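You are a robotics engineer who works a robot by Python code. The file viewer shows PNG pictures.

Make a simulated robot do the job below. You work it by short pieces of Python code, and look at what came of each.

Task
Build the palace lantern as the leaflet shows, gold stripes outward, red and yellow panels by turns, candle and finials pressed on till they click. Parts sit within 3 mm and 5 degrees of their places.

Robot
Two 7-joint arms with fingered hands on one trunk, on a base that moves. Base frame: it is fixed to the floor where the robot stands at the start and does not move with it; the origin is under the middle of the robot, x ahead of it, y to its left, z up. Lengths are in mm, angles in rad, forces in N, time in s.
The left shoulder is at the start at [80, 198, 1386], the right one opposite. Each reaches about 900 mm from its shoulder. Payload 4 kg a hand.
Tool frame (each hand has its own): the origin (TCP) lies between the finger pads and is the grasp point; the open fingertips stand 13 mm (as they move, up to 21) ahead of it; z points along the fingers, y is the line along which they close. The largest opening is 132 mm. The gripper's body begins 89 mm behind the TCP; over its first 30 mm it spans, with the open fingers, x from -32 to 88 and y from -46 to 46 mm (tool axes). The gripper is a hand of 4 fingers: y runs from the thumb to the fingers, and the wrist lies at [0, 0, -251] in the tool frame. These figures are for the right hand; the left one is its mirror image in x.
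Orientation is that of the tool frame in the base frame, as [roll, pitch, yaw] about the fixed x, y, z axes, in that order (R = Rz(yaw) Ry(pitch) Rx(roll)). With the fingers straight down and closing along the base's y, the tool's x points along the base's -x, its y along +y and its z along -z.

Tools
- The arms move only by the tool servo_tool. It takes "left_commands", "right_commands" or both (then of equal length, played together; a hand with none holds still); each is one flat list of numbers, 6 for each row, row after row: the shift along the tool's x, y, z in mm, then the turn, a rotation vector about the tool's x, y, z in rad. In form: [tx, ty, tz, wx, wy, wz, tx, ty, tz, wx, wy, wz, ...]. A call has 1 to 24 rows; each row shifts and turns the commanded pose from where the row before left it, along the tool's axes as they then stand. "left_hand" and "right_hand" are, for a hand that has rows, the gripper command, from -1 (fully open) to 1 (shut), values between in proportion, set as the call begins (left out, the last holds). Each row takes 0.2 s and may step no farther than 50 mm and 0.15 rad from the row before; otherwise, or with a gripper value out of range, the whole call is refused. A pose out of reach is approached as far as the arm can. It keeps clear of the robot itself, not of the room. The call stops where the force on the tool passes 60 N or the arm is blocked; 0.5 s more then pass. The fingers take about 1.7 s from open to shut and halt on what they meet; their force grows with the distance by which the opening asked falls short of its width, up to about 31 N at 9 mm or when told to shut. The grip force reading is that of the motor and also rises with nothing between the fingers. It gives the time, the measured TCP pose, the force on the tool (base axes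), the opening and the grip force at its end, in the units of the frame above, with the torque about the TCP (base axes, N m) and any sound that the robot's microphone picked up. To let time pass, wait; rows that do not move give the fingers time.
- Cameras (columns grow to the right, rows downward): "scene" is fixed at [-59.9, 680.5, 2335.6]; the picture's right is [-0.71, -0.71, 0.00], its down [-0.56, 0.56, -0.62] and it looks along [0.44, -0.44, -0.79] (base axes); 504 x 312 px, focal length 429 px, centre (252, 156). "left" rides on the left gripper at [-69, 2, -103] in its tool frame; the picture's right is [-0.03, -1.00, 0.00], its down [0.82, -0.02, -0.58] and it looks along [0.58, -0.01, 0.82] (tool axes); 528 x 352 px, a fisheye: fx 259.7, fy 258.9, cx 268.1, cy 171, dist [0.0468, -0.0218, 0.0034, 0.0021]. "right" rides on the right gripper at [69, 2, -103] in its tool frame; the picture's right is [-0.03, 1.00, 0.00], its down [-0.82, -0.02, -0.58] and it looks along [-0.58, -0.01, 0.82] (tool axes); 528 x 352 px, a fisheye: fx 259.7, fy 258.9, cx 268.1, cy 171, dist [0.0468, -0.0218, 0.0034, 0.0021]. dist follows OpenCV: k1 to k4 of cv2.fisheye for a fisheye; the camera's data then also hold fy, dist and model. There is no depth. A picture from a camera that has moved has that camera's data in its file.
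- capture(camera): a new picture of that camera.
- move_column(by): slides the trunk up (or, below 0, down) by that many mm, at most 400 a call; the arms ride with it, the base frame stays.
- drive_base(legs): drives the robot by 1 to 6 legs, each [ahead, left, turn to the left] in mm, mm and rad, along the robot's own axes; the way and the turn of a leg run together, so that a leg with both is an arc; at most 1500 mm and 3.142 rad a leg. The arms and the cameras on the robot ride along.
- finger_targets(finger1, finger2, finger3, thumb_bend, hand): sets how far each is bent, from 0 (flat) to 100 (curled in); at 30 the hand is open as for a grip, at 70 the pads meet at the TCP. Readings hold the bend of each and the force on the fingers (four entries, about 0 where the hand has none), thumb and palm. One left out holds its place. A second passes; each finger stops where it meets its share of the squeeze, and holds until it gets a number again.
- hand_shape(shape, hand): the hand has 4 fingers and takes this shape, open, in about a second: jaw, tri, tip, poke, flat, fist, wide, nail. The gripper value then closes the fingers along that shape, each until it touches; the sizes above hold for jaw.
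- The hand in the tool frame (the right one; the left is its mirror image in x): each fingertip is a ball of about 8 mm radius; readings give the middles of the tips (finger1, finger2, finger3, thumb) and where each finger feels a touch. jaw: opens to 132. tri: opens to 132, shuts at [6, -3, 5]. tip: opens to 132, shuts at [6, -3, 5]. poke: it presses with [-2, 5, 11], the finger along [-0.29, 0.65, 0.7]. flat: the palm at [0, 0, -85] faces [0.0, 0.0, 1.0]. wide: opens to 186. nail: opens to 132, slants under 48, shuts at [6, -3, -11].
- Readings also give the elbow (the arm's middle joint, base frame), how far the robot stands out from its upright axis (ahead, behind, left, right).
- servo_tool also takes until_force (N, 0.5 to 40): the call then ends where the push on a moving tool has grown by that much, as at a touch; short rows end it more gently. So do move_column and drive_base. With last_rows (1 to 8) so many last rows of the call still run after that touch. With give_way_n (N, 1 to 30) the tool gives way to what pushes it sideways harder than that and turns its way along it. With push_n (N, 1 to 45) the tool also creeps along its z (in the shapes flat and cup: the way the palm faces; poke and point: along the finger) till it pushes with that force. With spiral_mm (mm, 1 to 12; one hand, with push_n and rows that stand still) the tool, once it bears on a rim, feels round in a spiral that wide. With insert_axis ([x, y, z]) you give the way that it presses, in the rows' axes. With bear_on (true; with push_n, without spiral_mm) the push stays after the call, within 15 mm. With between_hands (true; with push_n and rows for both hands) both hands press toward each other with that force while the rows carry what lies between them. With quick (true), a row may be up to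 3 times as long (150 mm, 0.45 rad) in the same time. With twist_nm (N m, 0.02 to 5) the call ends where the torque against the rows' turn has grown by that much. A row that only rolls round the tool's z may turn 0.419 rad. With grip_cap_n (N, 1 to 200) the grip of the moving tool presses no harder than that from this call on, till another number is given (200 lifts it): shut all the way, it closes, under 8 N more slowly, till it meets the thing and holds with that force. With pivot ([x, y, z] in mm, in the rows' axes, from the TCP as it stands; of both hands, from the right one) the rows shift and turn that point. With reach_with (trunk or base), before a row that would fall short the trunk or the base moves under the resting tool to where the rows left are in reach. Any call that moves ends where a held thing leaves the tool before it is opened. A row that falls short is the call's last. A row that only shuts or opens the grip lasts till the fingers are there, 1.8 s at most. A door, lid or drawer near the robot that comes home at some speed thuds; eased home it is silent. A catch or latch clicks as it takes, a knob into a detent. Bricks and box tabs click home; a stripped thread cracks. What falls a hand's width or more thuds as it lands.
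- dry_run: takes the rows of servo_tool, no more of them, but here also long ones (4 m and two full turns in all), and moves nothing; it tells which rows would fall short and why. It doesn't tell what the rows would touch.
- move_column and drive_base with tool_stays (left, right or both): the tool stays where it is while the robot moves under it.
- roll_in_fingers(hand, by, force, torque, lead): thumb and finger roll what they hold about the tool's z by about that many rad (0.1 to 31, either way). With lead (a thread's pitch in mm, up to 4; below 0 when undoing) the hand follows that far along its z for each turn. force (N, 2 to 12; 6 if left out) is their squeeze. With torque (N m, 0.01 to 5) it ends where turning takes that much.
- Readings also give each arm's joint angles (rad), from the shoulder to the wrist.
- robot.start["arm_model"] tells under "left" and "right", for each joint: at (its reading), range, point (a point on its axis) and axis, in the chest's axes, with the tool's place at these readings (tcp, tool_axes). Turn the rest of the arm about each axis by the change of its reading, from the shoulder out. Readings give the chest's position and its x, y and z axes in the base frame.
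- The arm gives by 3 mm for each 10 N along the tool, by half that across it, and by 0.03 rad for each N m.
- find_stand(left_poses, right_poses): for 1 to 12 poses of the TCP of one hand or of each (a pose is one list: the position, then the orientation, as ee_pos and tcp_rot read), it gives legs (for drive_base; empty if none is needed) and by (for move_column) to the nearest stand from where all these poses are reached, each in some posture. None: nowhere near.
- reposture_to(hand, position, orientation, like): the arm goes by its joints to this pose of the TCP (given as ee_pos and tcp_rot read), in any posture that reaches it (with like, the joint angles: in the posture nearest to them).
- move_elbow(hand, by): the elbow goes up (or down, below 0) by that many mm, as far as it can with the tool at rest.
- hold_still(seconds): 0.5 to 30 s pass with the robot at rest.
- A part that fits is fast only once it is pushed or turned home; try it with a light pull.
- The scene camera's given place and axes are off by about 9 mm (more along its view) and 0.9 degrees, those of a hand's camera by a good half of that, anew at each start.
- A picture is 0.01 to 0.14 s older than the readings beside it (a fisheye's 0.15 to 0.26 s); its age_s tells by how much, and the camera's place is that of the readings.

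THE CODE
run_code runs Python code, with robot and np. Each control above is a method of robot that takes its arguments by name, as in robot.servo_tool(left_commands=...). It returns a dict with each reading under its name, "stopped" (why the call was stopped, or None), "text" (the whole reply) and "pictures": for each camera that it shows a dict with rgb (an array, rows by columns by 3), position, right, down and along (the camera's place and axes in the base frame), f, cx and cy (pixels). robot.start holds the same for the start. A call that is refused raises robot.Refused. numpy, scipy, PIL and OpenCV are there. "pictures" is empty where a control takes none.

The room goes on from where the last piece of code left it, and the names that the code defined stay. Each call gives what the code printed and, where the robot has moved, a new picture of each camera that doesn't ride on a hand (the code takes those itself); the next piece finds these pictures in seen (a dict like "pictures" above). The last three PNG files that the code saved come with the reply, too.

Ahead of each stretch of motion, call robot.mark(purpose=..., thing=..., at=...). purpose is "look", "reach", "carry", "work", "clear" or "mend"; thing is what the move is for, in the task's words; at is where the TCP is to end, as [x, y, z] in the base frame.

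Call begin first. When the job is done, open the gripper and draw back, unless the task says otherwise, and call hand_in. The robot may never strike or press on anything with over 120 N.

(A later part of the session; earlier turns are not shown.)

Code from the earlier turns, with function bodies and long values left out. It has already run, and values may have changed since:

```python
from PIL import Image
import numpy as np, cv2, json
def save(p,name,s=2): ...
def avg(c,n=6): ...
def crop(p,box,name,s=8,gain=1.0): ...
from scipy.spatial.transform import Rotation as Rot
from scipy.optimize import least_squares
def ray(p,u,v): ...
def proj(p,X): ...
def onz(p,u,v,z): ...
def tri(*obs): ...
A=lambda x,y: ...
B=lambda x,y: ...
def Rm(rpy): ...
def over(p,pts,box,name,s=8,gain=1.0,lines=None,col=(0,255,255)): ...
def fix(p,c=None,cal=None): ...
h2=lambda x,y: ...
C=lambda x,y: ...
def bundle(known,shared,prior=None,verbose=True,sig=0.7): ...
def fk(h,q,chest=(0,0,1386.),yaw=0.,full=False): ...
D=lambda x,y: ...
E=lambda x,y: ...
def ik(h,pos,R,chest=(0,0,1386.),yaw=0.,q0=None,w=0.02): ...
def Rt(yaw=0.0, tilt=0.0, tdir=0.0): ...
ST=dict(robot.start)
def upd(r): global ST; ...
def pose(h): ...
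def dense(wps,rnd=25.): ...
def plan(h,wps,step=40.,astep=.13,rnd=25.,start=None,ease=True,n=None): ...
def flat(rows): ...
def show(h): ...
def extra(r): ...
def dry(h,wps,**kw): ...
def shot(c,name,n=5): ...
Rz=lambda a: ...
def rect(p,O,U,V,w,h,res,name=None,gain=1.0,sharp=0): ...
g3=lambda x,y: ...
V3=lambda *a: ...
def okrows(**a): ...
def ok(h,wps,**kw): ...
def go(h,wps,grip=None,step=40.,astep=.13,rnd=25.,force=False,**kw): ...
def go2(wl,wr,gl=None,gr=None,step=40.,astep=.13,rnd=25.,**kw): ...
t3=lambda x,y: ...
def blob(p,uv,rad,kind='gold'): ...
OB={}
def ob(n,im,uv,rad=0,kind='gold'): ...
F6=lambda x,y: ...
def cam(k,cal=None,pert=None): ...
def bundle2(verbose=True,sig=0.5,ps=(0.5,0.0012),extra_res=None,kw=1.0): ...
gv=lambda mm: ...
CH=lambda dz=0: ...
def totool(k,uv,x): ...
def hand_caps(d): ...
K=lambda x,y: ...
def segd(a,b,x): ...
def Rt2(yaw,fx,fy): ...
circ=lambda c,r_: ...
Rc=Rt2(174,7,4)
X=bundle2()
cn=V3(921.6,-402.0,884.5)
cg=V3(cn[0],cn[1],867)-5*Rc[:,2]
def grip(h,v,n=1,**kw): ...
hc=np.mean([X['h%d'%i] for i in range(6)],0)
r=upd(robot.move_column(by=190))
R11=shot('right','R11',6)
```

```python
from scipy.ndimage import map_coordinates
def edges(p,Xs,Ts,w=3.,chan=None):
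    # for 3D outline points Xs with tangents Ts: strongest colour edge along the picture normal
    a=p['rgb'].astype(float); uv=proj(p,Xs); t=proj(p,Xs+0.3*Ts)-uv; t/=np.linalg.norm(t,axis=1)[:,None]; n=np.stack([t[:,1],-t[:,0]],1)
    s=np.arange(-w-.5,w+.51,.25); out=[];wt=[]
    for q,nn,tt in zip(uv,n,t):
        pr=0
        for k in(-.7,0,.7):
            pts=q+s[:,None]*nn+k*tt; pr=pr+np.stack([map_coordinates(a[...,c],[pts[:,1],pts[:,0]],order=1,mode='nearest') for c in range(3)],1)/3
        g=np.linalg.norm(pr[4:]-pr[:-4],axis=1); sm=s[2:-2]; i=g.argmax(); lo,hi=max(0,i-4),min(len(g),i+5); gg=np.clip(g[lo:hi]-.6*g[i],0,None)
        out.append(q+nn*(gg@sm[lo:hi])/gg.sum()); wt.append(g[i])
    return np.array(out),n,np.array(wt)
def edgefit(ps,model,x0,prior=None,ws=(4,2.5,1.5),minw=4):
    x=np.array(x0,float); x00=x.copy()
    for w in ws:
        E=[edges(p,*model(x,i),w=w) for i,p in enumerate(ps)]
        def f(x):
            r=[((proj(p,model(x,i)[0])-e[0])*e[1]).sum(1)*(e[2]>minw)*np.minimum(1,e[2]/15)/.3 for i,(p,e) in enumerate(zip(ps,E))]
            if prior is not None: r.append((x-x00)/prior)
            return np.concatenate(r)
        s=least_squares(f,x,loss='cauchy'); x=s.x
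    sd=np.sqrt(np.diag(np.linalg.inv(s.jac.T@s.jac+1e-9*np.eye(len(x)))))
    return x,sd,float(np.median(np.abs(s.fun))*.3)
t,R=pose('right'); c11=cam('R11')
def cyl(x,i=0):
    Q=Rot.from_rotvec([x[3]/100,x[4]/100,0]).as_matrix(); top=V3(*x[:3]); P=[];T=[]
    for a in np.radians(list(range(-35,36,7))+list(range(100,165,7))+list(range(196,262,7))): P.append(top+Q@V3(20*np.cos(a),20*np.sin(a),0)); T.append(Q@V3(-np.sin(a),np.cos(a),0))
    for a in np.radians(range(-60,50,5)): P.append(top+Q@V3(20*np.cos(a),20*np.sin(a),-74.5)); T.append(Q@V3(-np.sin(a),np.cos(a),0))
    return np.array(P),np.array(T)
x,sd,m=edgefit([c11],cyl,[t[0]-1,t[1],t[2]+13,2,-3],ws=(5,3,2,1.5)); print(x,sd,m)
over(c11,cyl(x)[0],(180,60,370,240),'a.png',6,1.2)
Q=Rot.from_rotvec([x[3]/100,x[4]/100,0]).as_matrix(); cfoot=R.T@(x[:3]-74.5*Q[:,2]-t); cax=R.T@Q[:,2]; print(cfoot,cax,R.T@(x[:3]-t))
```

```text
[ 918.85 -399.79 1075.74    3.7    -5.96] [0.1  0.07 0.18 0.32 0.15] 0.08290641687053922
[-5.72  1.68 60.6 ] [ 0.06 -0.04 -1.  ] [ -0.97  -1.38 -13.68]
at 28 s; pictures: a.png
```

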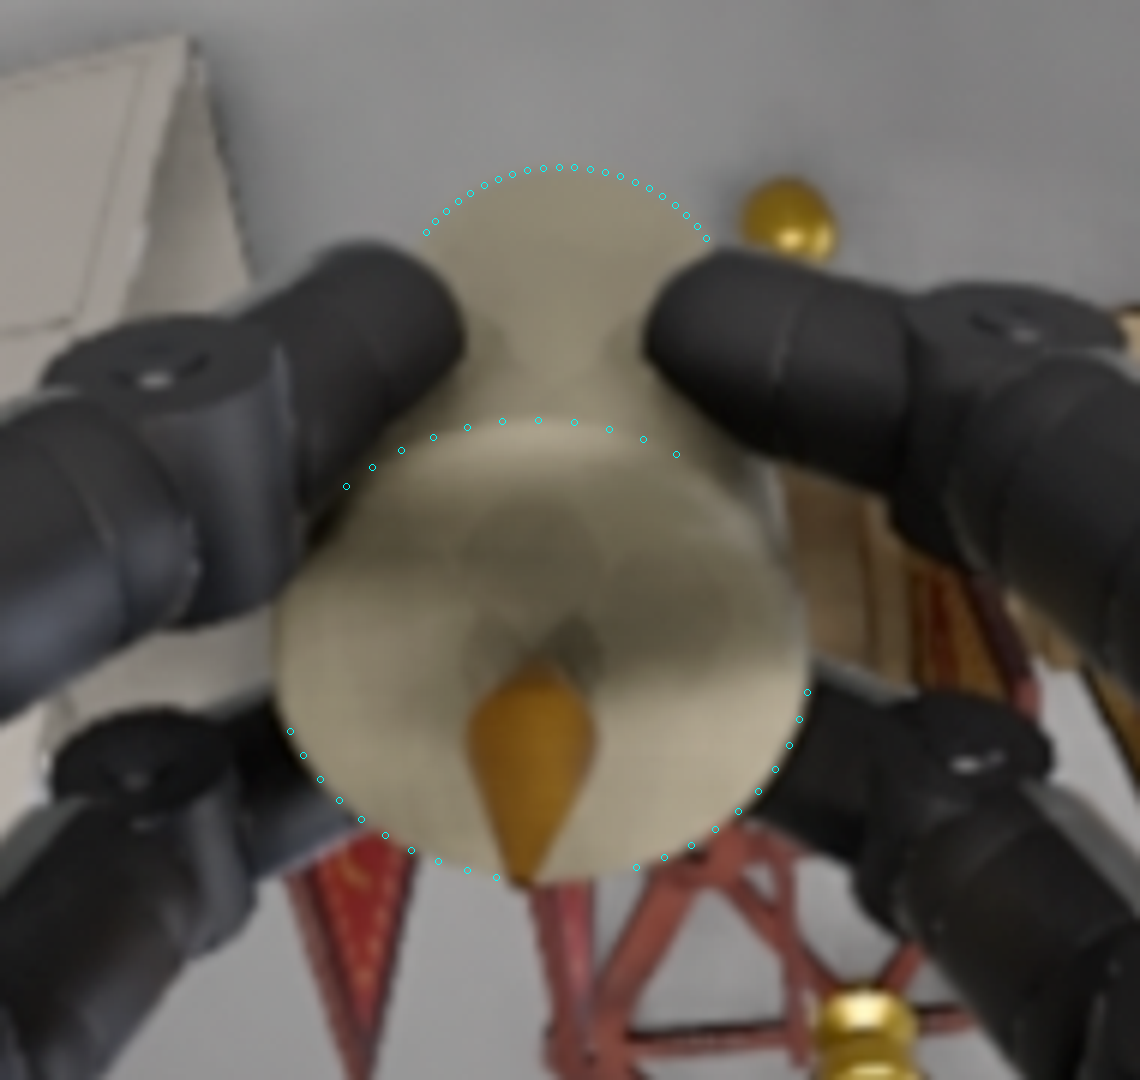

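```python
def upright(R,ax):
    a=R@ax/np.linalg.norm(ax); v=np.cross(a,[0,0,1]); s=np.linalg.norm(v)
    return Rot.from_rotvec(v/max(s,1e-12)*np.arctan2(s,a[2])).as_matrix()@R
RZ=lambda d:Rz(np.radians(d))
Ru=upright(R,cax); Rp=RZ(25)@Ru
hov=V3(hc[0],hc[1],900)-Rp@cfoot; print(hov)
wr=[(V3(735,-400,1066),Rt2(176,10,-3)),(V3(675,-250,1055),Rt2(182,10,0)),(V3(660,20,1020),Rt2(192,7,4)),(hov,Rp)]
robot.mark(purpose='carry',thing='candle',at=[603,210,903])
r=go('right',wr,step=45,rnd=60)
R12=shot('right','R12',6); L12=shot('left','L12',6)
hs=[X['h%d'%i] for i in range(6)]
over(cam('R12'),hs,(0,0,528,352),'a.png',3,1.2,[circ(V3(hc[0],hc[1],851),20),circ(V3(hc[0],hc[1],851),28)])
t,R=pose('right')
over(cam('L12'),hs,(120,140,380,330),'b.png',5,1.4,[circ(t+R@cfoot,20),circ(t+R@(cfoot+74.5*cax),20)])
```

```text
[604.74 209.58 960.86]
{"right joints allow a turn about the tool's z of": [4.538, -1.396]}
right pos [603.4 210.  961.8] rot [-3.1, -0.062, 0.327] F [-0.4, -0.3, -0.9] T [-0.01, 0.0, -0.01] open 18.3 grip 30.8 q [-0.913, 0.384, 0.66, 0.689, 2.456, 2.032, -1.587] chest z 1409.3 t 32.7
 err [-1.34  0.42  0.94] [-0.01  0.11 -0.13]
at 33 s; pictures: scene, a.png, b.png
```

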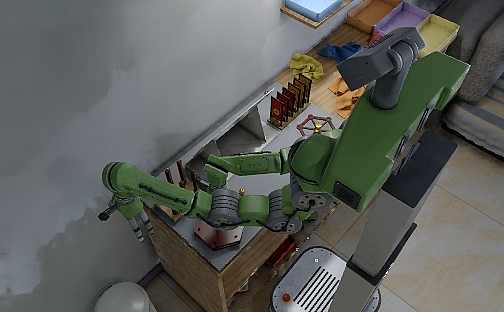

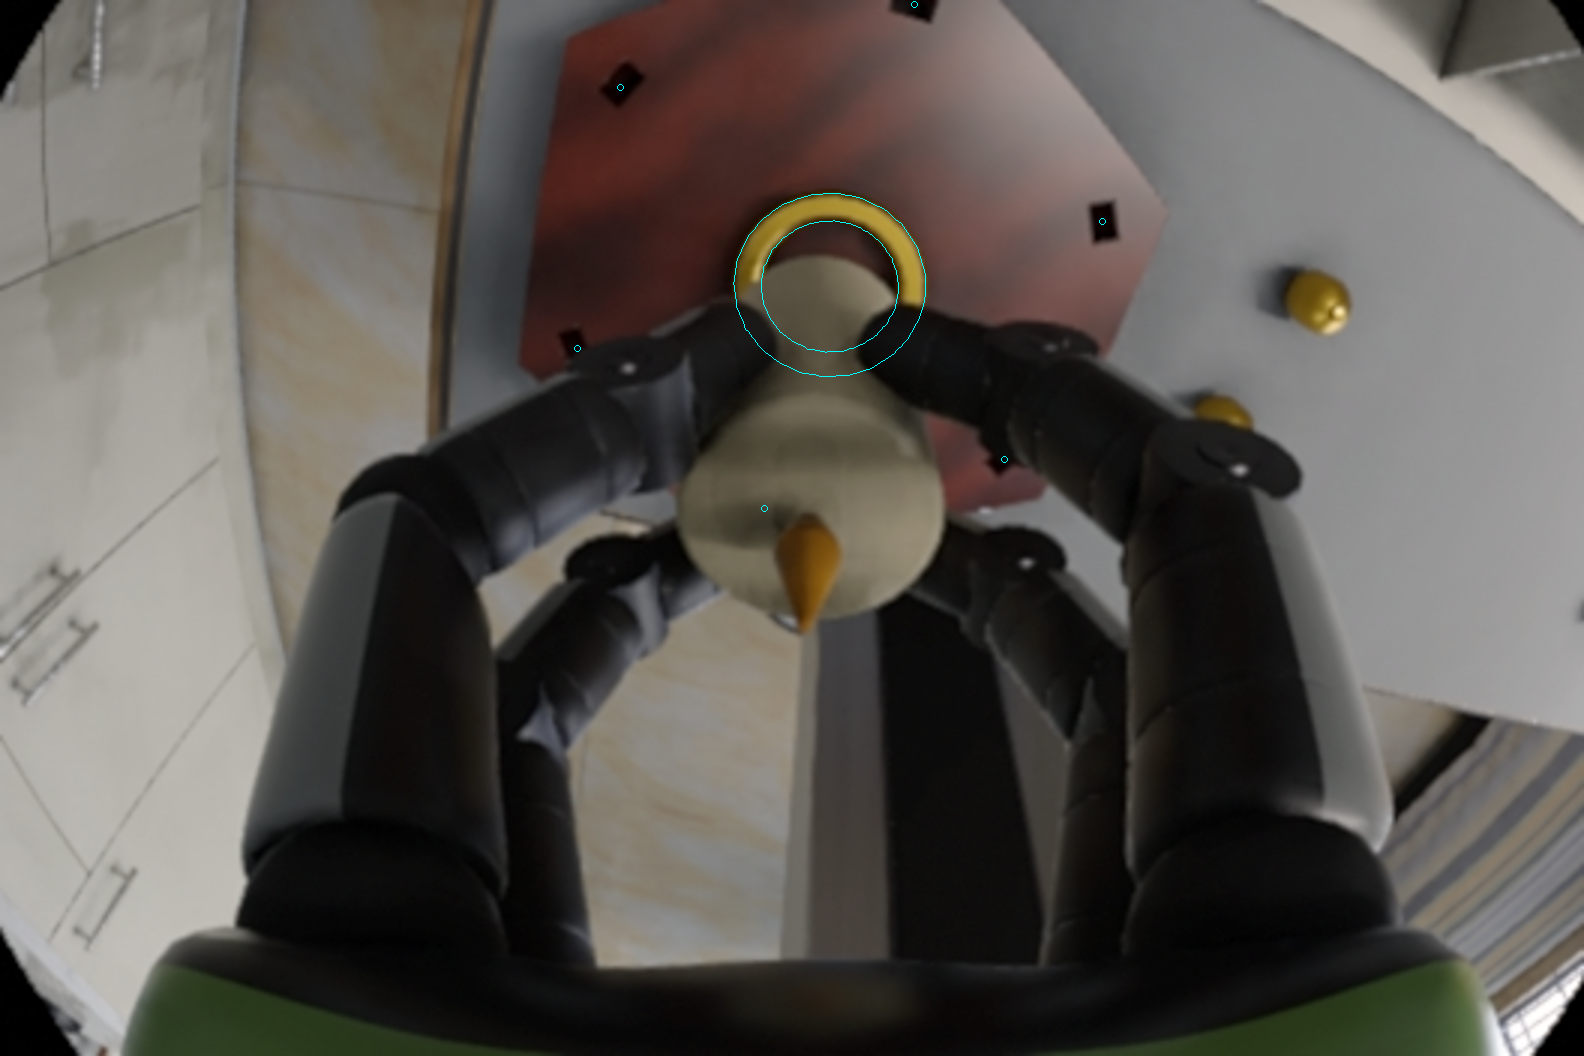

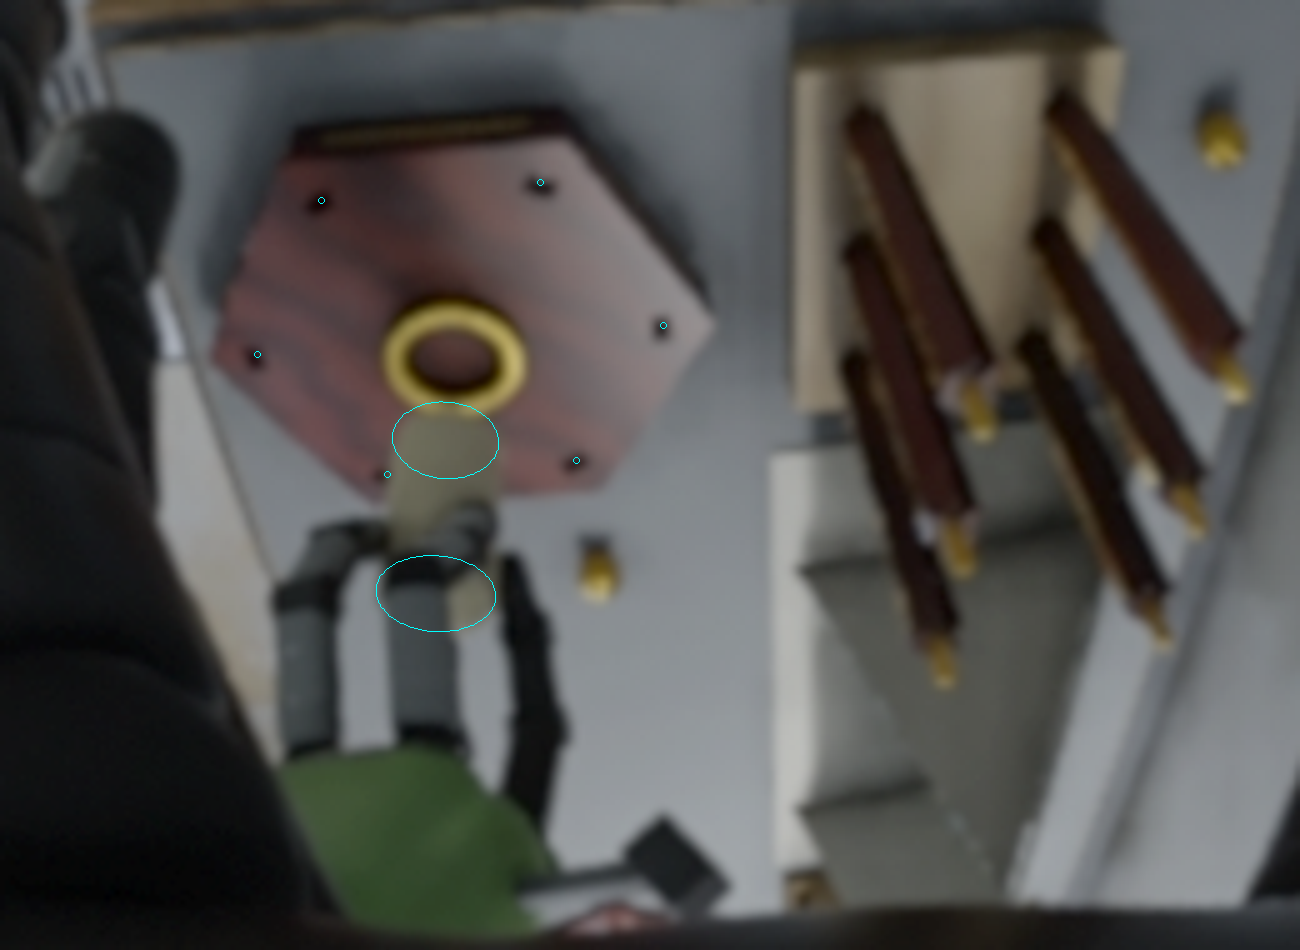

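```python
ob('h4','R12',t3(622,83),12,'dark'); ob('h0','R12',t3(1103,221),11,'dark')
G5=lambda x,y:(120+x/5-.5,140+y/5-.5)
for n,uv in dict(h5=(661,329),h0=(575,464),h2=(254,358),h3=(318,204),h4=(540,187)).items(): ob(n,'L12',G5(*uv),5,'dark')
for n in ('cand_old','c4','cardB','ring'): OB.pop(n,None)
X=bundle2(verbose=False,kw=0.3)
hs=np.array([X['h%d'%i] for i in range(6)]); hc=hs.mean(0); print(hs,hc)
print(ST['right_fingertips'],r.get('right_touch'))
t,R=pose('right'); c12=cam('R12'); RZ25=RZ(25)
def cyl(x,i=0):
    Q=Rot.from_rotvec([x[3]/100,x[4]/100,0]).as_matrix()@RZ25; top=V3(*x[:3]); P=[];T=[]
    for a in np.radians(list(range(-35,36,7))+list(range(100,165,7))+list(range(196,262,7))): P.append(top+Q@V3(20*np.cos(a),20*np.sin(a),0)); T.append(Q@V3(-np.sin(a),np.cos(a),0))
    for a in np.radians(range(-60,50,5)): P.append(top+Q@V3(20*np.cos(a),20*np.sin(a),-74.5)); T.append(Q@V3(-np.sin(a),np.cos(a),0))
    return np.array(P),np.array(T)
x,sd,m=edgefit([c12],cyl,list(t+R@(cfoot+74.5*cax))+[0,0],ws=(5,3,2,1.5)); print(x,sd,m)
Q=Rot.from_rotvec([x[3]/100,x[4]/100,0]).as_matrix(); cfoot=R.T@(x[:3]-74.5*Q[:,2]-t); cax=R.T@Q[:,2]; print(cfoot,cax,'at tips',cfoot+55*cax,'foot',t+R@cfoot)
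over(c12,cyl(x)[0],(180,40,370,240),'a.png',5,1.2,[circ(V3(hc[0],hc[1],851),20.5),circ(V3(hc[0],hc[1],851),28)])
over(cam('L12'),hs,(160,180,260,280),'b.png',10,1.4,[circ(t+R@cfoot,20),circ(t+R@(cfoot+74.5*cax),20),circ(V3(hc[0],hc[1],851),28)])
```

```text
scene [-0.24  1.28  5.07] [-17.32  -5.6    2.94] sd [5.42 5.77 4.46] [3.22 2.99 2.84]
left [-3.44  6.63  1.18] [ 7.29  2.22 -3.93] sd [1.07 1.14 1.14] [2.6  2.14 1.5 ]
right [-1.34  2.82 -1.27] [-2.53 -0.24 -1.63] sd [0.81 1.01 1.03] [2.39 1.95 1.61]
[[648.98 137.72 840.36]
 [563.76 133.55 840.25]
 [518.14 205.3  840.04]
 [557.43 280.49 840.16]
 [642.14 284.54 840.43]
 [688.21 212.2  840.16]] [603.11 208.97 840.23]
[[17.3, 15.3, 4.9], [-18.1, 16.9, 3.8], [-17.8, -15.7, 3.0], [20.3, -12.1, 2.9]] [[14.9, 13.1, 5.8], [-15.1, 13.8, 6.9], [-15.3, -14.3, 8.2], [16.6, -10.0, 3.0]]
[601.89 209.89 974.4    2.28  -2.35] [0.15 0.09 0.2  0.25 0.18] 0.13107073642020617
[-3.1   1.15 61.79] [ 0.03 -0.03 -1.  ] at tips [-1.32 -0.37  6.84] foot [603.63 211.58 899.94]
at 33 s; pictures: a.png, b.png
```

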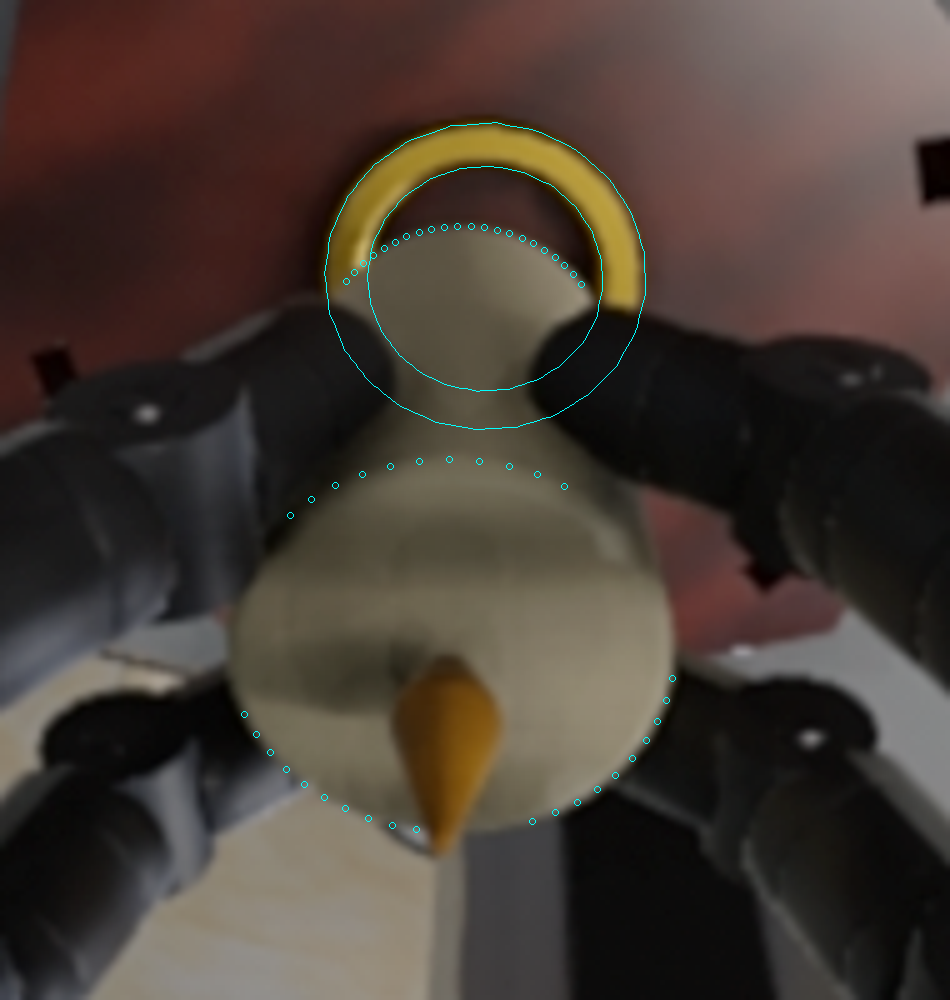

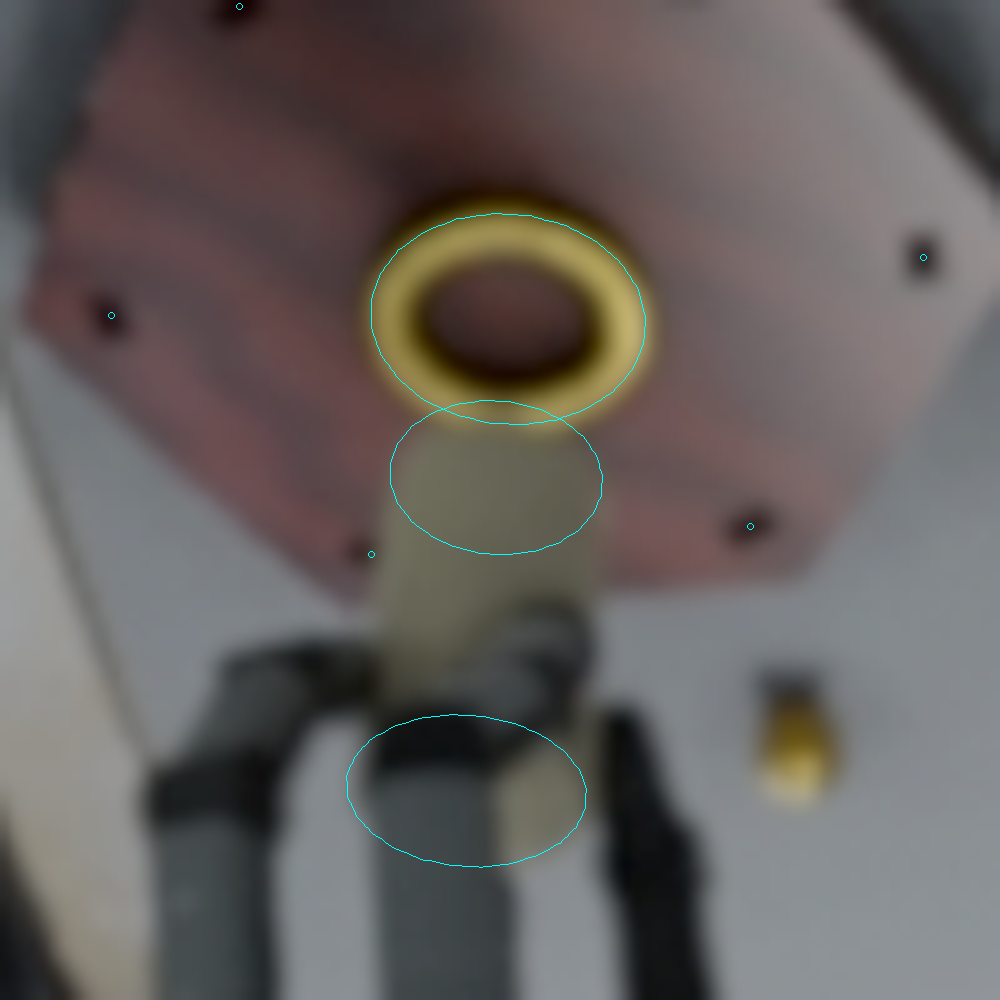

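```python
cfoot2=cfoot+V3(1.0,0.5,0)
Rp=upright(R,cax)
robot.mark(purpose='carry',thing='candle',at=[603,209,902])
r=go('right',[(V3(hc[0],hc[1],860)-Rp@cfoot2,Rp)],step=15)
R13=shot('right','R13',6); L13=shot('left','L13',6)
t,R=pose('right'); c13=cam('R13')
x,sd,m=edgefit([c13],cyl,list(t+R@(cfoot+74.5*cax))+[0,0],ws=(3,2,1.5)); print(x,sd,m)
Q=Rot.from_rotvec([x[3]/100,x[4]/100,0]).as_matrix(); print('foot',x[:3]-74.5*Q[:,2],'cup',hc)
over(c13,cyl(x)[0],(180,40,370,240),'a.png',5,1.2,[circ(V3(hc[0],hc[1],851),20.5),circ(V3(hc[0],hc[1],851),28)])
over(cam('L13'),hs,(160,180,260,280),'b.png',10,1.4)
```

```text
{"right joints allow a turn about the tool's z of": [4.538, -1.571]}
right pos [603.6 210.2 920.5] rot [-3.116, -0.035, 0.327] F [-0.3, 0.3, -1.1] T [0.0, 0.02, 0.0] open 18.4 grip 30.9 q [-0.906, 0.457, 0.525, 0.634, 2.525, 1.909, -1.527] chest z 1409.6 t 34.7
 err [ 0.38  1.26 -1.35] [-0.06 -0.17 -0.04]
[603.22 208.25 933.89   1.62  -0.19] [0.15 0.09 0.22 0.33 0.24] 0.31857409541618986
foot [603.36 209.46 859.4 ] cup [603.11 208.97 840.23]
at 35 s; pictures: scene, a.png, b.png
```

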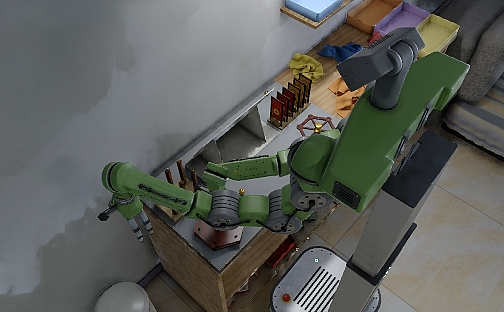

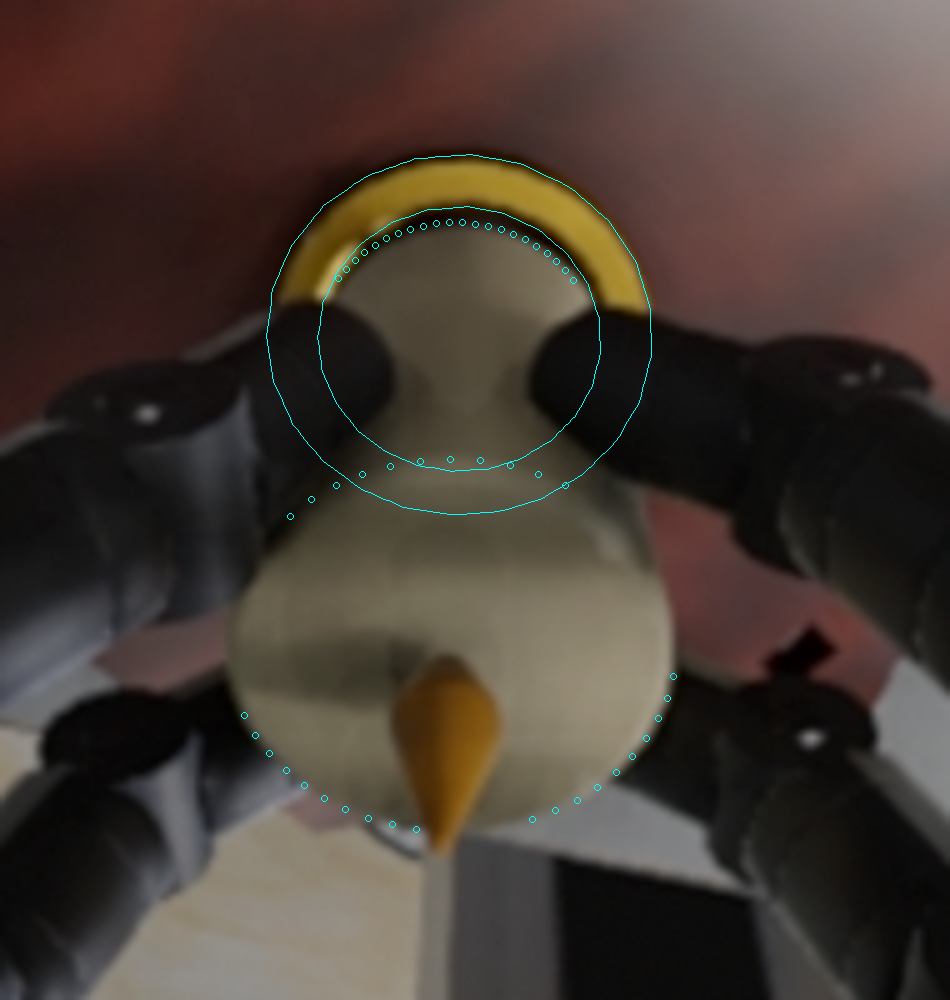

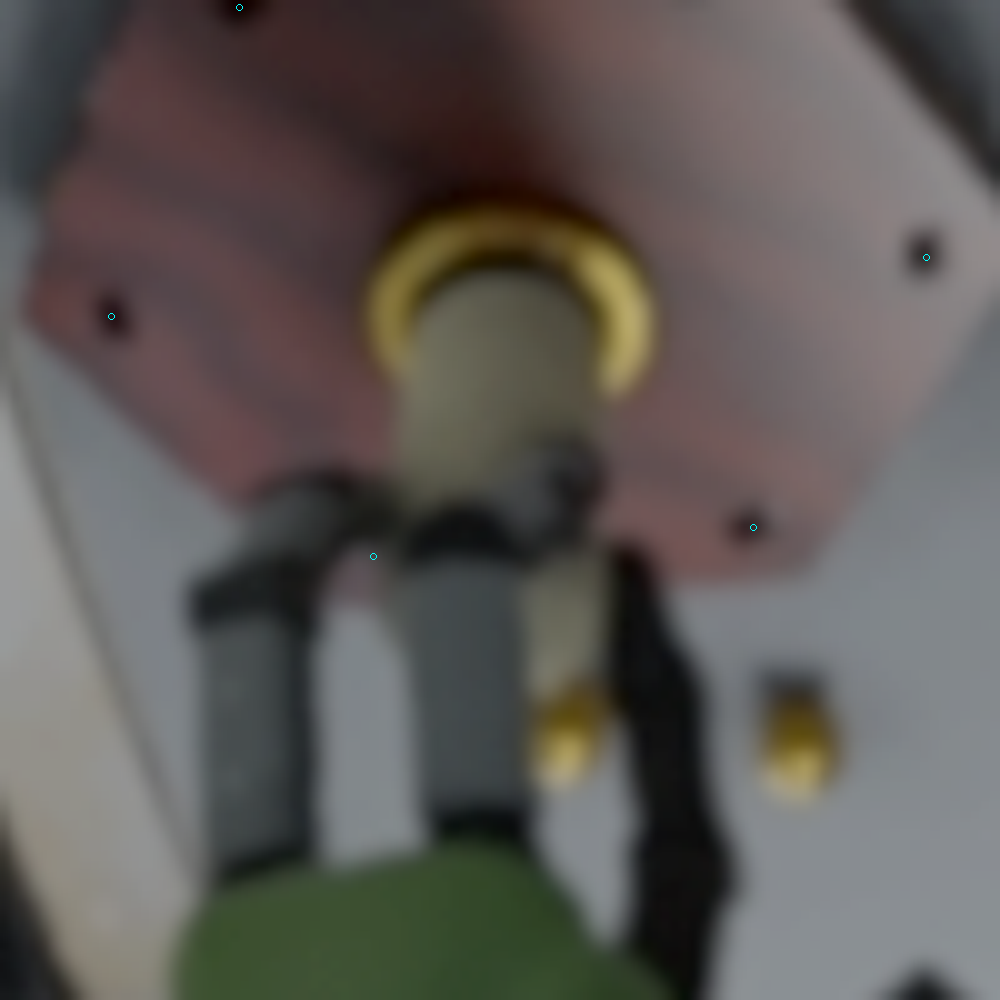

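```python
def shift(h,d,n,**kw):
    t,R=pose(h); row=list(R.T@np.array(d,float)/n)+[0,0,0]
    r=upd(robot.servo_tool(**{h+'_commands':[float(v) for v in row*n]},**kw)); extra(r); show(h); return r
robot.mark(purpose='work',thing='candle',at=[603,209,900])
r=shift('right',(-0.3,-0.4,-30),10,until_force=22)
print(r['text'][:900]); t,R=pose('right'); print('foot',t+R@cfoot2,r.get('right_touch'))
R14=shot('right','R14',6); L14=shot('left','L14',6); c14=cam('R14')
over(c14,None,(180,40,370,240),'a.png',5,1.2,[circ(V3(hc[0],hc[1],851),28),circ(V3(hc[0],hc[1],840.3+74.5),20)])
```

```text
{"right joints allow a turn about the tool's z of": [4.538, -1.571], 'heard': 'snap'}
right pos [603.7 208.8 900.6] rot [-3.111, -0.035, 0.328] F [-1.7, -4.1, 17.9] T [-0.15, 0.19, 0.11] open 18.4 grip 31.1 q [-0.906, 0.501, 0.447, 0.606, 2.571, 1.822, -1.487] chest z 1410.1 t 37.2
clock: 37.2
left_ee_pos: [675.4, 490.6, 1148.0]
left_tcp_rot: [-3.015, 0.062, -1.567]
left_force: [0.1, 0.0, 0.0]
left_torque: [-0.01, -0.01, 0.01]
left_opening: 132.1
left_finger_force: 0.1
left_shape: jaw
left_bend: [30.0, 30.0, 30.0, 30.0]
left_finger forces: [0.1, 0.1, 0.1, 0.0, 0.0, 0.0]
left_fingertips: [[-18.7, 74.5, 5.2], [18.6, 73.8, 4.3], [18.2, -73.5, 5.6], [-18.0, -74.1, 5.4]]
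left_joint angles: [0.642, 0.393, 0.925, 0.88, 1.892, 2.855, -1.99]
left_elbow: [442.8, 294.0, 1250.1]
right_ee_pos: [603.7, 208.8, 900.6]
right_tcp_rot: [-3.111, -0.035, 0.328]
right_force: [-1.7, -4.1, 17.9]
right_torque: [-0.15, 0.19, 0.11]
right_opening: 18.4
right_finger_force: 31.1
right_shape: jaw
right_bend: [67.0, 65.0, 65.0, 66.0]
right_finger forces: [37.2, 38.6, 38.8, 0.1, 30.3, 0.0]
right_fingertips: [[17.3, 15.3, 4.9], [-18.1, 16.9, 3.8], [-17.8, -15.7, 3.0], [20.0, -12.2, 3.4]]
right_touc
foot [603.68 209.05 838.75] [[15.0, 11.5, 6.9], [-15.4, 14.3, 8.0], [-13.9, -13.4, 7.9], [16.6, -10.6, 3.3]]
at 37 s; pictures: scene, a.png
```

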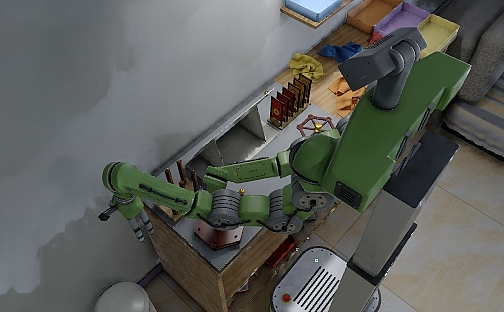

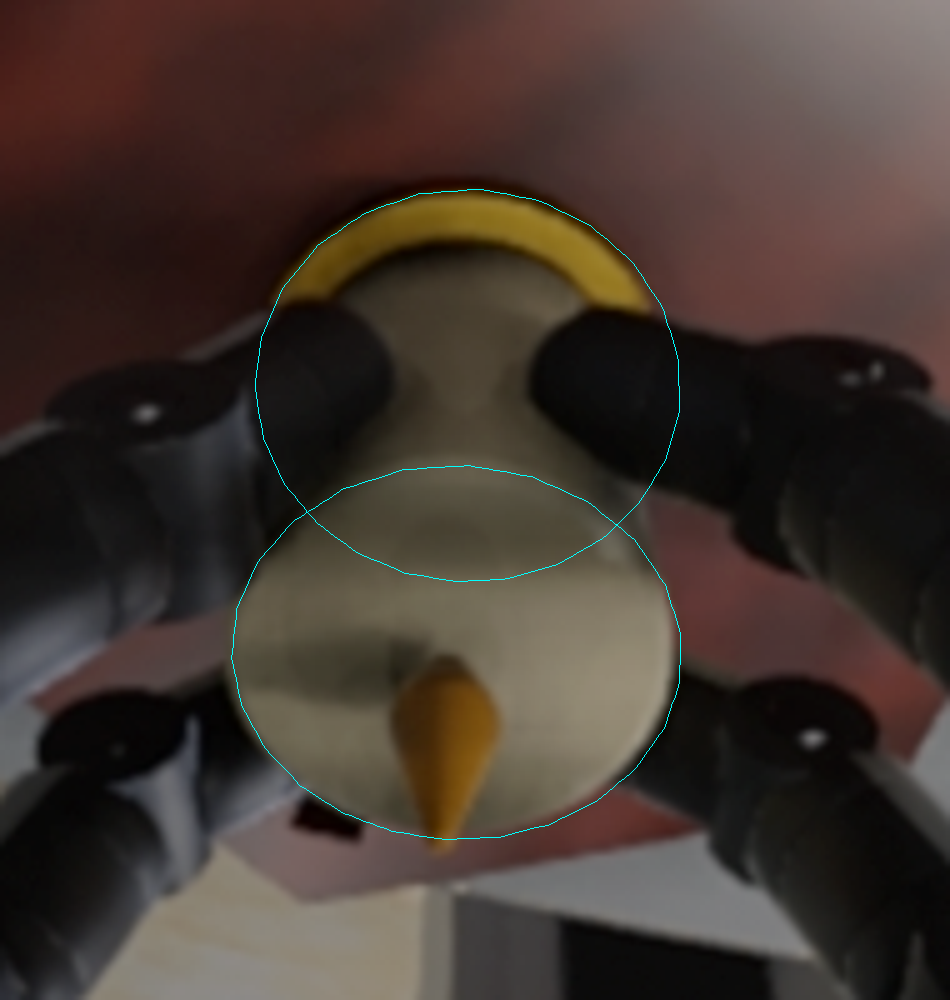

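```python
robot.mark(purpose='work',thing='candle',at=[603,209,903])
r=shift('right',(0,0.3,2.5),2)
```

```text
{"right joints allow a turn about the tool's z of": [4.538, -1.571]}
right pos [603.7 208.8 900.6] rot [-3.117, -0.035, 0.331] F [-2.4, -3.8, 14.6] T [-0.22, 0.12, 0.05] open 18.4 grip 31.1 q [-0.906, 0.503, 0.447, 0.602, 2.567, 1.826, -1.489] chest z 1410.0 t 37.7
at 38 s; pictures: scene
```

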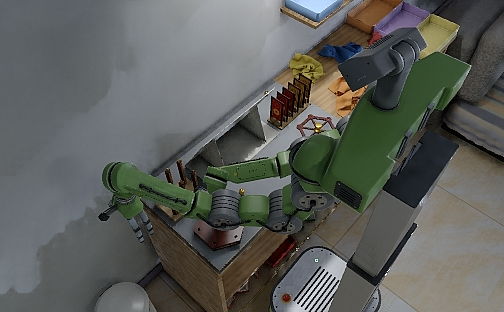

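```python
r=shift('right',(-0.3,-0.5,5),2)
```

```text
{"right joints allow a turn about the tool's z of": [4.538, -1.571]}
right pos [603.7 208.8 900.6] rot [-3.118, -0.033, 0.33] F [-1.7, -0.4, 6.9] T [-0.13, 0.09, 0.08] open 18.4 grip 30.5 q [-0.906, 0.492, 0.457, 0.609, 2.564, 1.834, -1.492] chest z 1410.1 t 38.3
at 38 s; pictures: scene
```

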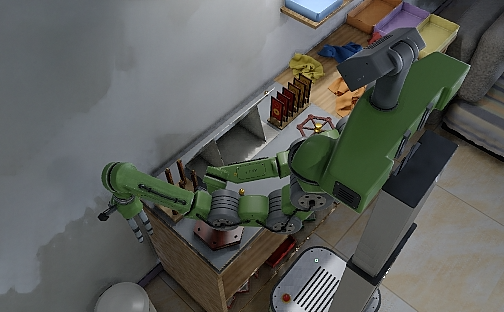

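```python
r=shift('right',(-0.6,0,6),2)
```

```text
{"right joints allow a turn about the tool's z of": [4.538, -1.571]}
right pos [602.5 207.3 901.5] rot [-3.118, -0.033, 0.328] F [-0.1, -0.2, -8.2] T [-0.01, 0.02, 0.01] open 18.1 grip 30.3 q [-0.908, 0.469, 0.478, 0.625, 2.553, 1.852, -1.497] chest z 1410.5 t 39.2
at 39 s; pictures: scene
```

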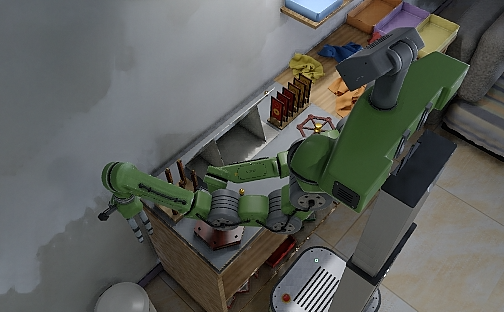

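```python
r=shift('right',(0.3,0.5,-3),1)
robot.mark(purpose='clear',thing='candle',at=[603,209,990])
r=grip('right',gv(75))
M8=lambda x,y:(175+x/8-.5,60+y/8-.5)
for n,a,b in zip('ABCDEF',[(125,205),(690,175),(1268,170),(168,945),(710,935),(1272,925)],[(1238,390),(1194,522),(1162,634),(983,425),(962,562),(944,675)]):
    print(n,tri((cam('L5'),*M8(*a)),(cam('L12'),*G5(*b))))
```

```text
{"right joints allow a turn about the tool's z of": [4.538, -1.571], 'heard': 'pop'}
right pos [603.7 207.5 903.4] rot [-3.12, -0.033, 0.328] F [-3.0, -4.4, 0.4] T [-0.19, 0.13, -0.02] open 18.2 grip 31.0 q [-0.908, 0.487, 0.466, 0.613, 2.557, 1.845, -1.494] chest z 1409.6 t 39.7
{'left_mean force': [-0.19, 0.0, 0.08], 'right_mean force': [-0.64, -0.73, -0.38], "right joints allow a turn about the tool's z of": [4.538, -1.571]}
right pos [603.9 209.2 904.6] rot [-3.119, -0.031, 0.328] F [0.1, -0.8, 0.0] T [-0.02, 0.01, 0.0] open 77.0 grip 0.0 q [-0.908, 0.489, 0.466, 0.611, 2.557, 1.847, -1.496] chest z 1410.0 t 41.2
 tips [[17.7, 45.8, 5.2], [-17.9, 47.1, 4.5], [-17.9, -46.0, 4.9], [18.7, -46.1, 5.1]] [0.0, 0.1, 0.1, 0.1, 0.1, 0.1] {}
A (array([ 845.64,  304.61, 1002.36]), [0.8, 0.8])
B (array([ 848.34,  245.14, 1000.32]), [0.2, 0.2])
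C (array([852.45, 184.36, 999.75]), [0.6, 0.6])
D (array([ 766.45,  299.99, 1001.65]), [0.8, 0.8])
E (array([ 768.8 ,  241.25, 1001.87]), [0.5, 0.5])
F (array([ 771.29,  180.7 , 1001.76]), [0.6, 0.6])
at 41 s; pictures: scene
```

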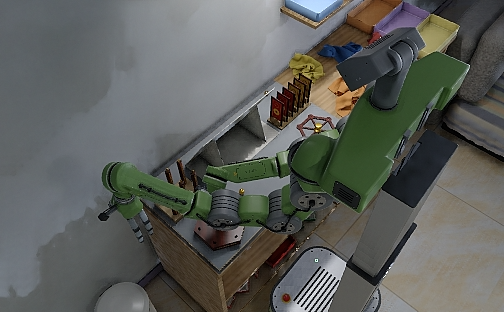

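```python
R15=shot('right','R15',4)
robot.mark(purpose='mend',thing='candle',at=[603,209,921])
r=grip('right',1)
r=shift('right',(-0.3,0,17),2)
R16=shot('right','R16',6); L16=shot('left','L16',6)
t,R=pose('right'); c16=cam('R16')
x,sd,m=edgefit([c16],cyl,list(t+R@(cfoot+74.5*cax))+[0,0],ws=(4,3,2,1.5)); print(x,sd,m)
Q=Rot.from_rotvec([x[3]/100,x[4]/100,0]).as_matrix(); print('foot',x[:3]-74.5*Q[:,2],'cup',hc)
cl=[circ(V3(hc[0],hc[1],851),20.5),circ(V3(hc[0],hc[1],851),28)]
i1=over(cam('R15'),hs,(140,0,410,280),None,3,1.2,cl+[circ(V3(hc[0],hc[1],914.8),20)]); i2=over(c16,list(cyl(x)[0])+list(hs),(140,0,410,280),None,3,1.2,cl)
im=Image.new('RGB',(1620,840)); im.paste(i1,(0,0)); im.paste(i2,(810,0)); im.save('a.png')
over(cam('L16'),hs,(160,160,270,280),'b.png',8,1.4)
```

```text
{'left_mean force': [-0.17, 0.1, 0.04], 'right_mean force': [0.04, -0.02, 0.06], "right joints allow a turn about the tool's z of": [4.538, -1.571]}
right pos [605.  207.4 903.7] rot [-3.119, -0.029, 0.328] F [0.7, 0.0, 0.1] T [-0.05, 0.03, 0.04] open 18.4 grip 21.0 q [-0.908, 0.489, 0.464, 0.609, 2.557, 1.847, -1.496] chest z 1409.9 t 43.9
 tips [[17.7, 15.4, 3.9], [-18.7, 18.0, 5.3], [-17.5, -16.4, 5.0], [20.9, -12.6, 4.4]] [19.9, 21.0, 19.6, 0.1, 15.7, 0.0] {'right_touch': [[13.7, 12.2, 5.0], [-15.4, 15.2, 5.2], [-14.9, -14.1, 4.8], [15.6, -10.3, 4.4]]}
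{"right joints allow a turn about the tool's z of": [4.538, -1.571]}
right pos [604.1 207.9 919.1] rot [-3.116, -0.034, 0.329] F [0.6, -0.2, -0.7] T [0.0, 0.01, -0.01] open 19.2 grip 31.0 q [-0.906, 0.452, 0.524, 0.639, 2.527, 1.906, -1.525] chest z 1409.9 t 44.8
[603.06 207.77 931.78   2.08  -0.91] [0.22 0.14 0.29 0.4  0.28] 0.2678087063572334
foot [603.74 209.32 857.3 ] cup [603.11 208.97 840.23]
at 45 s; pictures: scene, a.png, b.png
```

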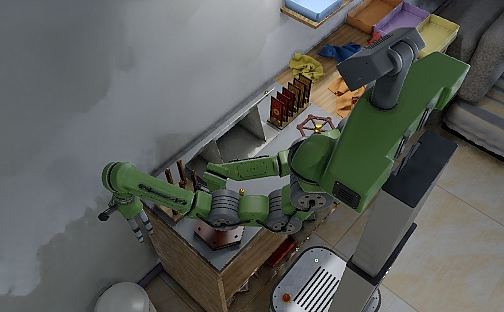

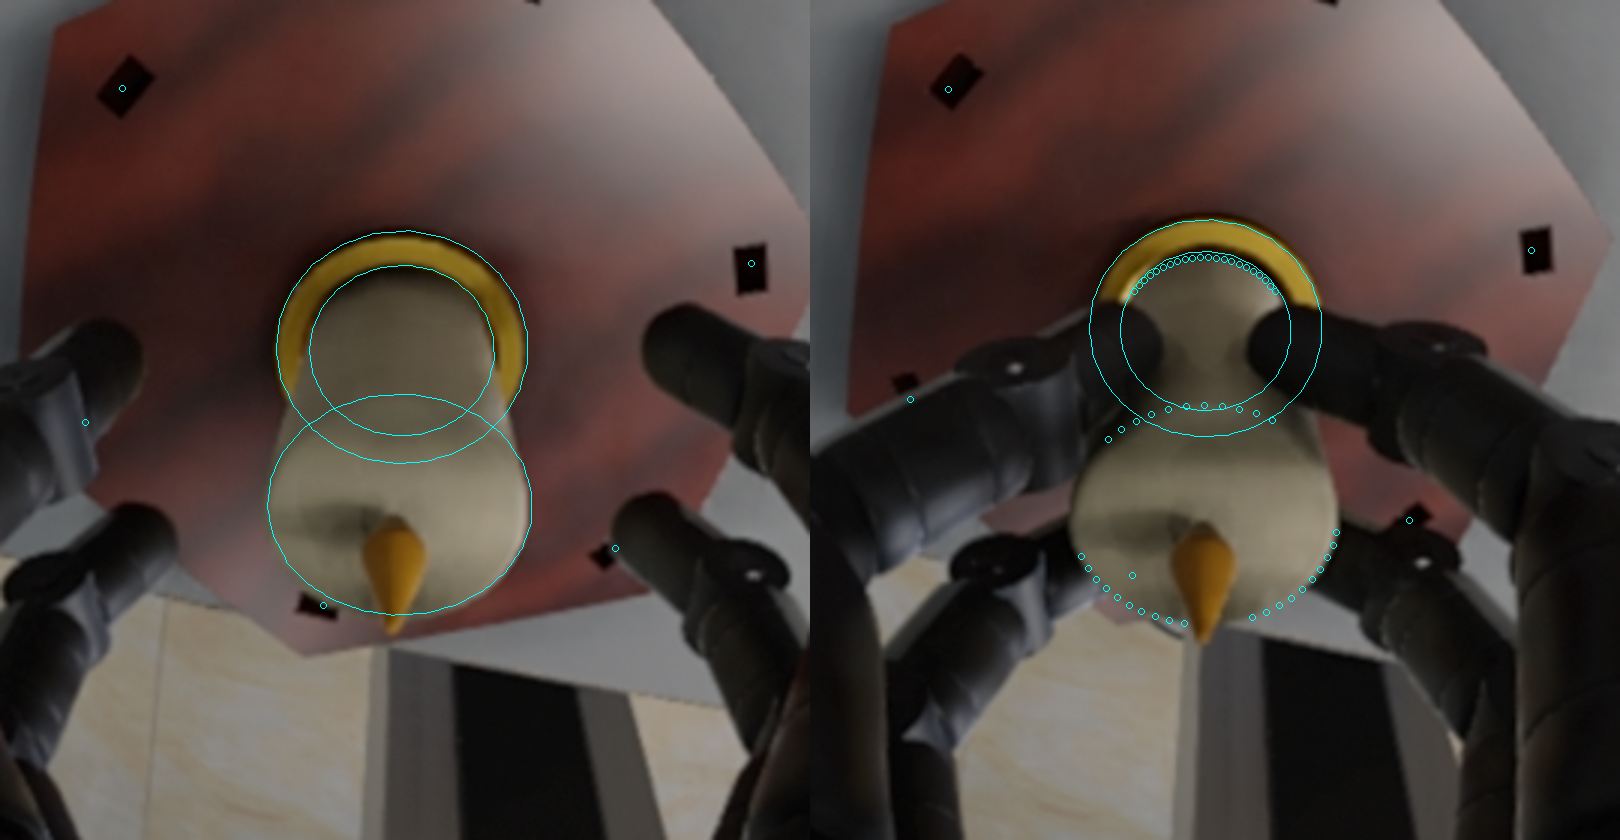

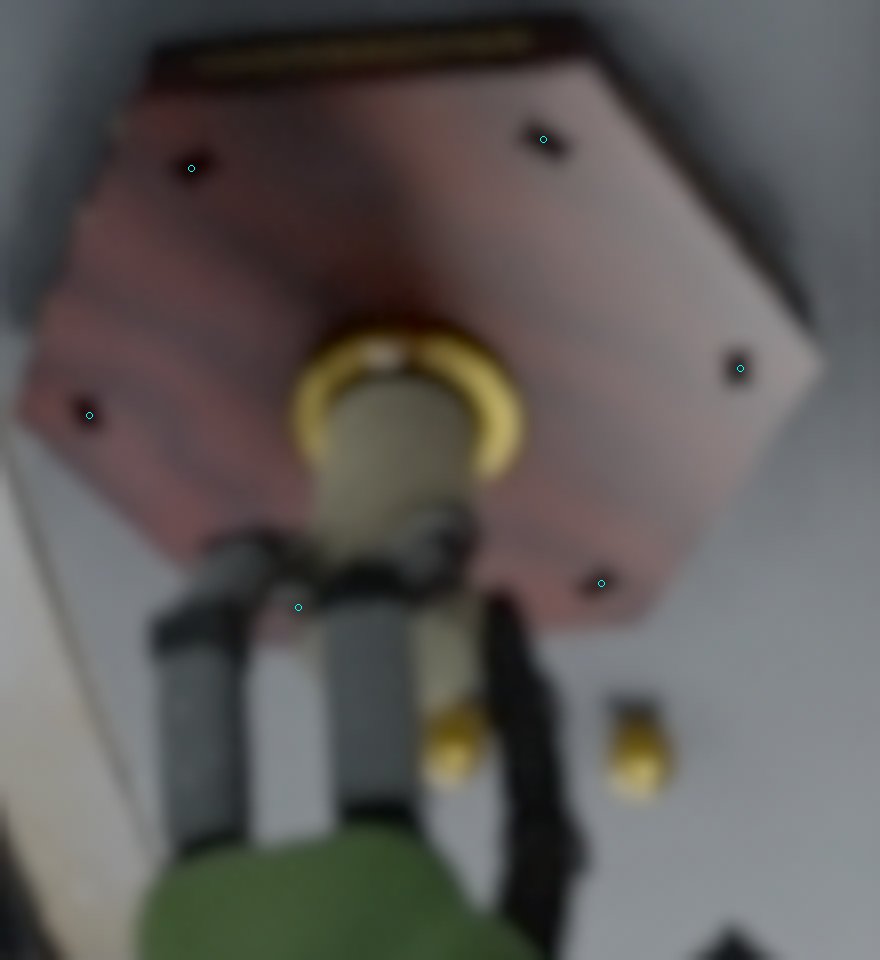

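```python
def shift(h,d,n,still=0,**kw):
    t,R=pose(h); row=list(R.T@np.array(d,float)/n)+[0,0,0]
    r=upd(robot.servo_tool(**{h+'_commands':[float(v) for v in row*n]+[0.]*6*still},**kw)); extra(r); show(h); return r
robot.mark(purpose='work',thing='candle',at=[603,209,901])
r=shift('right',(-0.7,0,-28),10,still=3,until_force=24,last_rows=3)
```

```text
{'left_mean force': [0.09, -0.07, -0.16], 'right_mean force': [0.88, -2.67, -0.95], "right joints allow a turn about the tool's z of": [4.538, -1.571]}
right pos [603.6 208.1 908.3] rot [-3.12, -0.032, 0.326] F [1.3, -2.0, -0.8] T [-0.13, -0.07, 0.0] open 18.9 grip 30.8 q [-0.909, 0.485, 0.473, 0.616, 2.55, 1.859, -1.497] chest z 1409.9 t 47.9
at 48 s; pictures: scene
```

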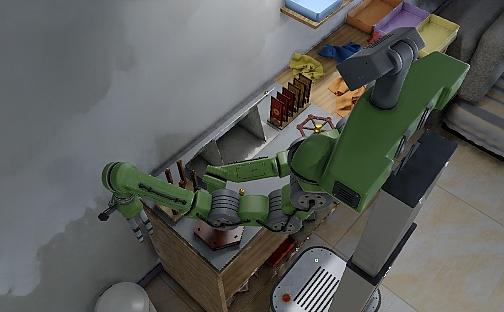

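```python
print(r['text'][700:])
R17=shot('right','R17',6); L17=shot('left','L17',6)
t,R=pose('right'); c17=cam('R17')
x,sd,m=edgefit([c17],cyl,list(t+R@(cfoot+74.5*cax))+[0,0],ws=(4,3,2,1.5)); print(x,sd,m)
i1=over(cam('R16'),hs,(140,0,410,280),None,3,1.2,cl); i2=over(c17,list(hs),(140,0,410,280),None,3,1.2,cl+[circ(V3(hc[0],hc[1],x[2]),20)])
im=Image.new('RGB',(1620,840)); im.paste(i1,(0,0)); im.paste(i2,(810,0)); im.save('a.png')
over(cam('L17'),hs,(160,160,270,280),'b.png',8,1.4)
```

```text
, -0.07, 0.0]
right_opening: 18.9
right_finger_force: 30.8
right_shape: jaw
right_bend: [67.0, 64.0, 65.0, 66.0]
right_finger forces: [34.9, 38.7, 34.0, 0.0, 27.3, 0.1]
right_fingertips: [[17.7, 15.4, 3.9], [-18.4, 17.9, 4.8], [-18.5, -17.0, 4.0], [19.0, -10.3, 2.1]]
right_touch: [[13.3, 12.6, 8.4], [-14.5, 15.1, 4.5], [-14.8, -13.5, 4.9], [16.1, -8.1, 1.9]]
right_joint angles: [-0.909, 0.485, 0.473, 0.616, 2.55, 1.859, -1.497]
right_elbow: [425.0, -55.8, 1193.4]
right joints allow a turn about the tool's z of: [4.538, -1.571]
a touch in row 10; it went on from row 11
trunk travel left (down, up): [-820.0, 20.0]
robot x, y, heading: [197.5, -65.2, 0.08]
stands out: [604.0, 275.0, 603.0, 290.0]
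chest position: [205.8, -60.6, 1409.9]
chest axes: [[0.9967, 0.0808, -0.0026], [-0.0808, 0.9967, -0.0018], [0.0024, 0.002, 1.0]]
[602.49 208.26 920.23   3.73  -1.78] [0.17 0.1  0.2  0.32 0.27] 0.23247093168890262
at 48 s; pictures: a.png, b.png
```

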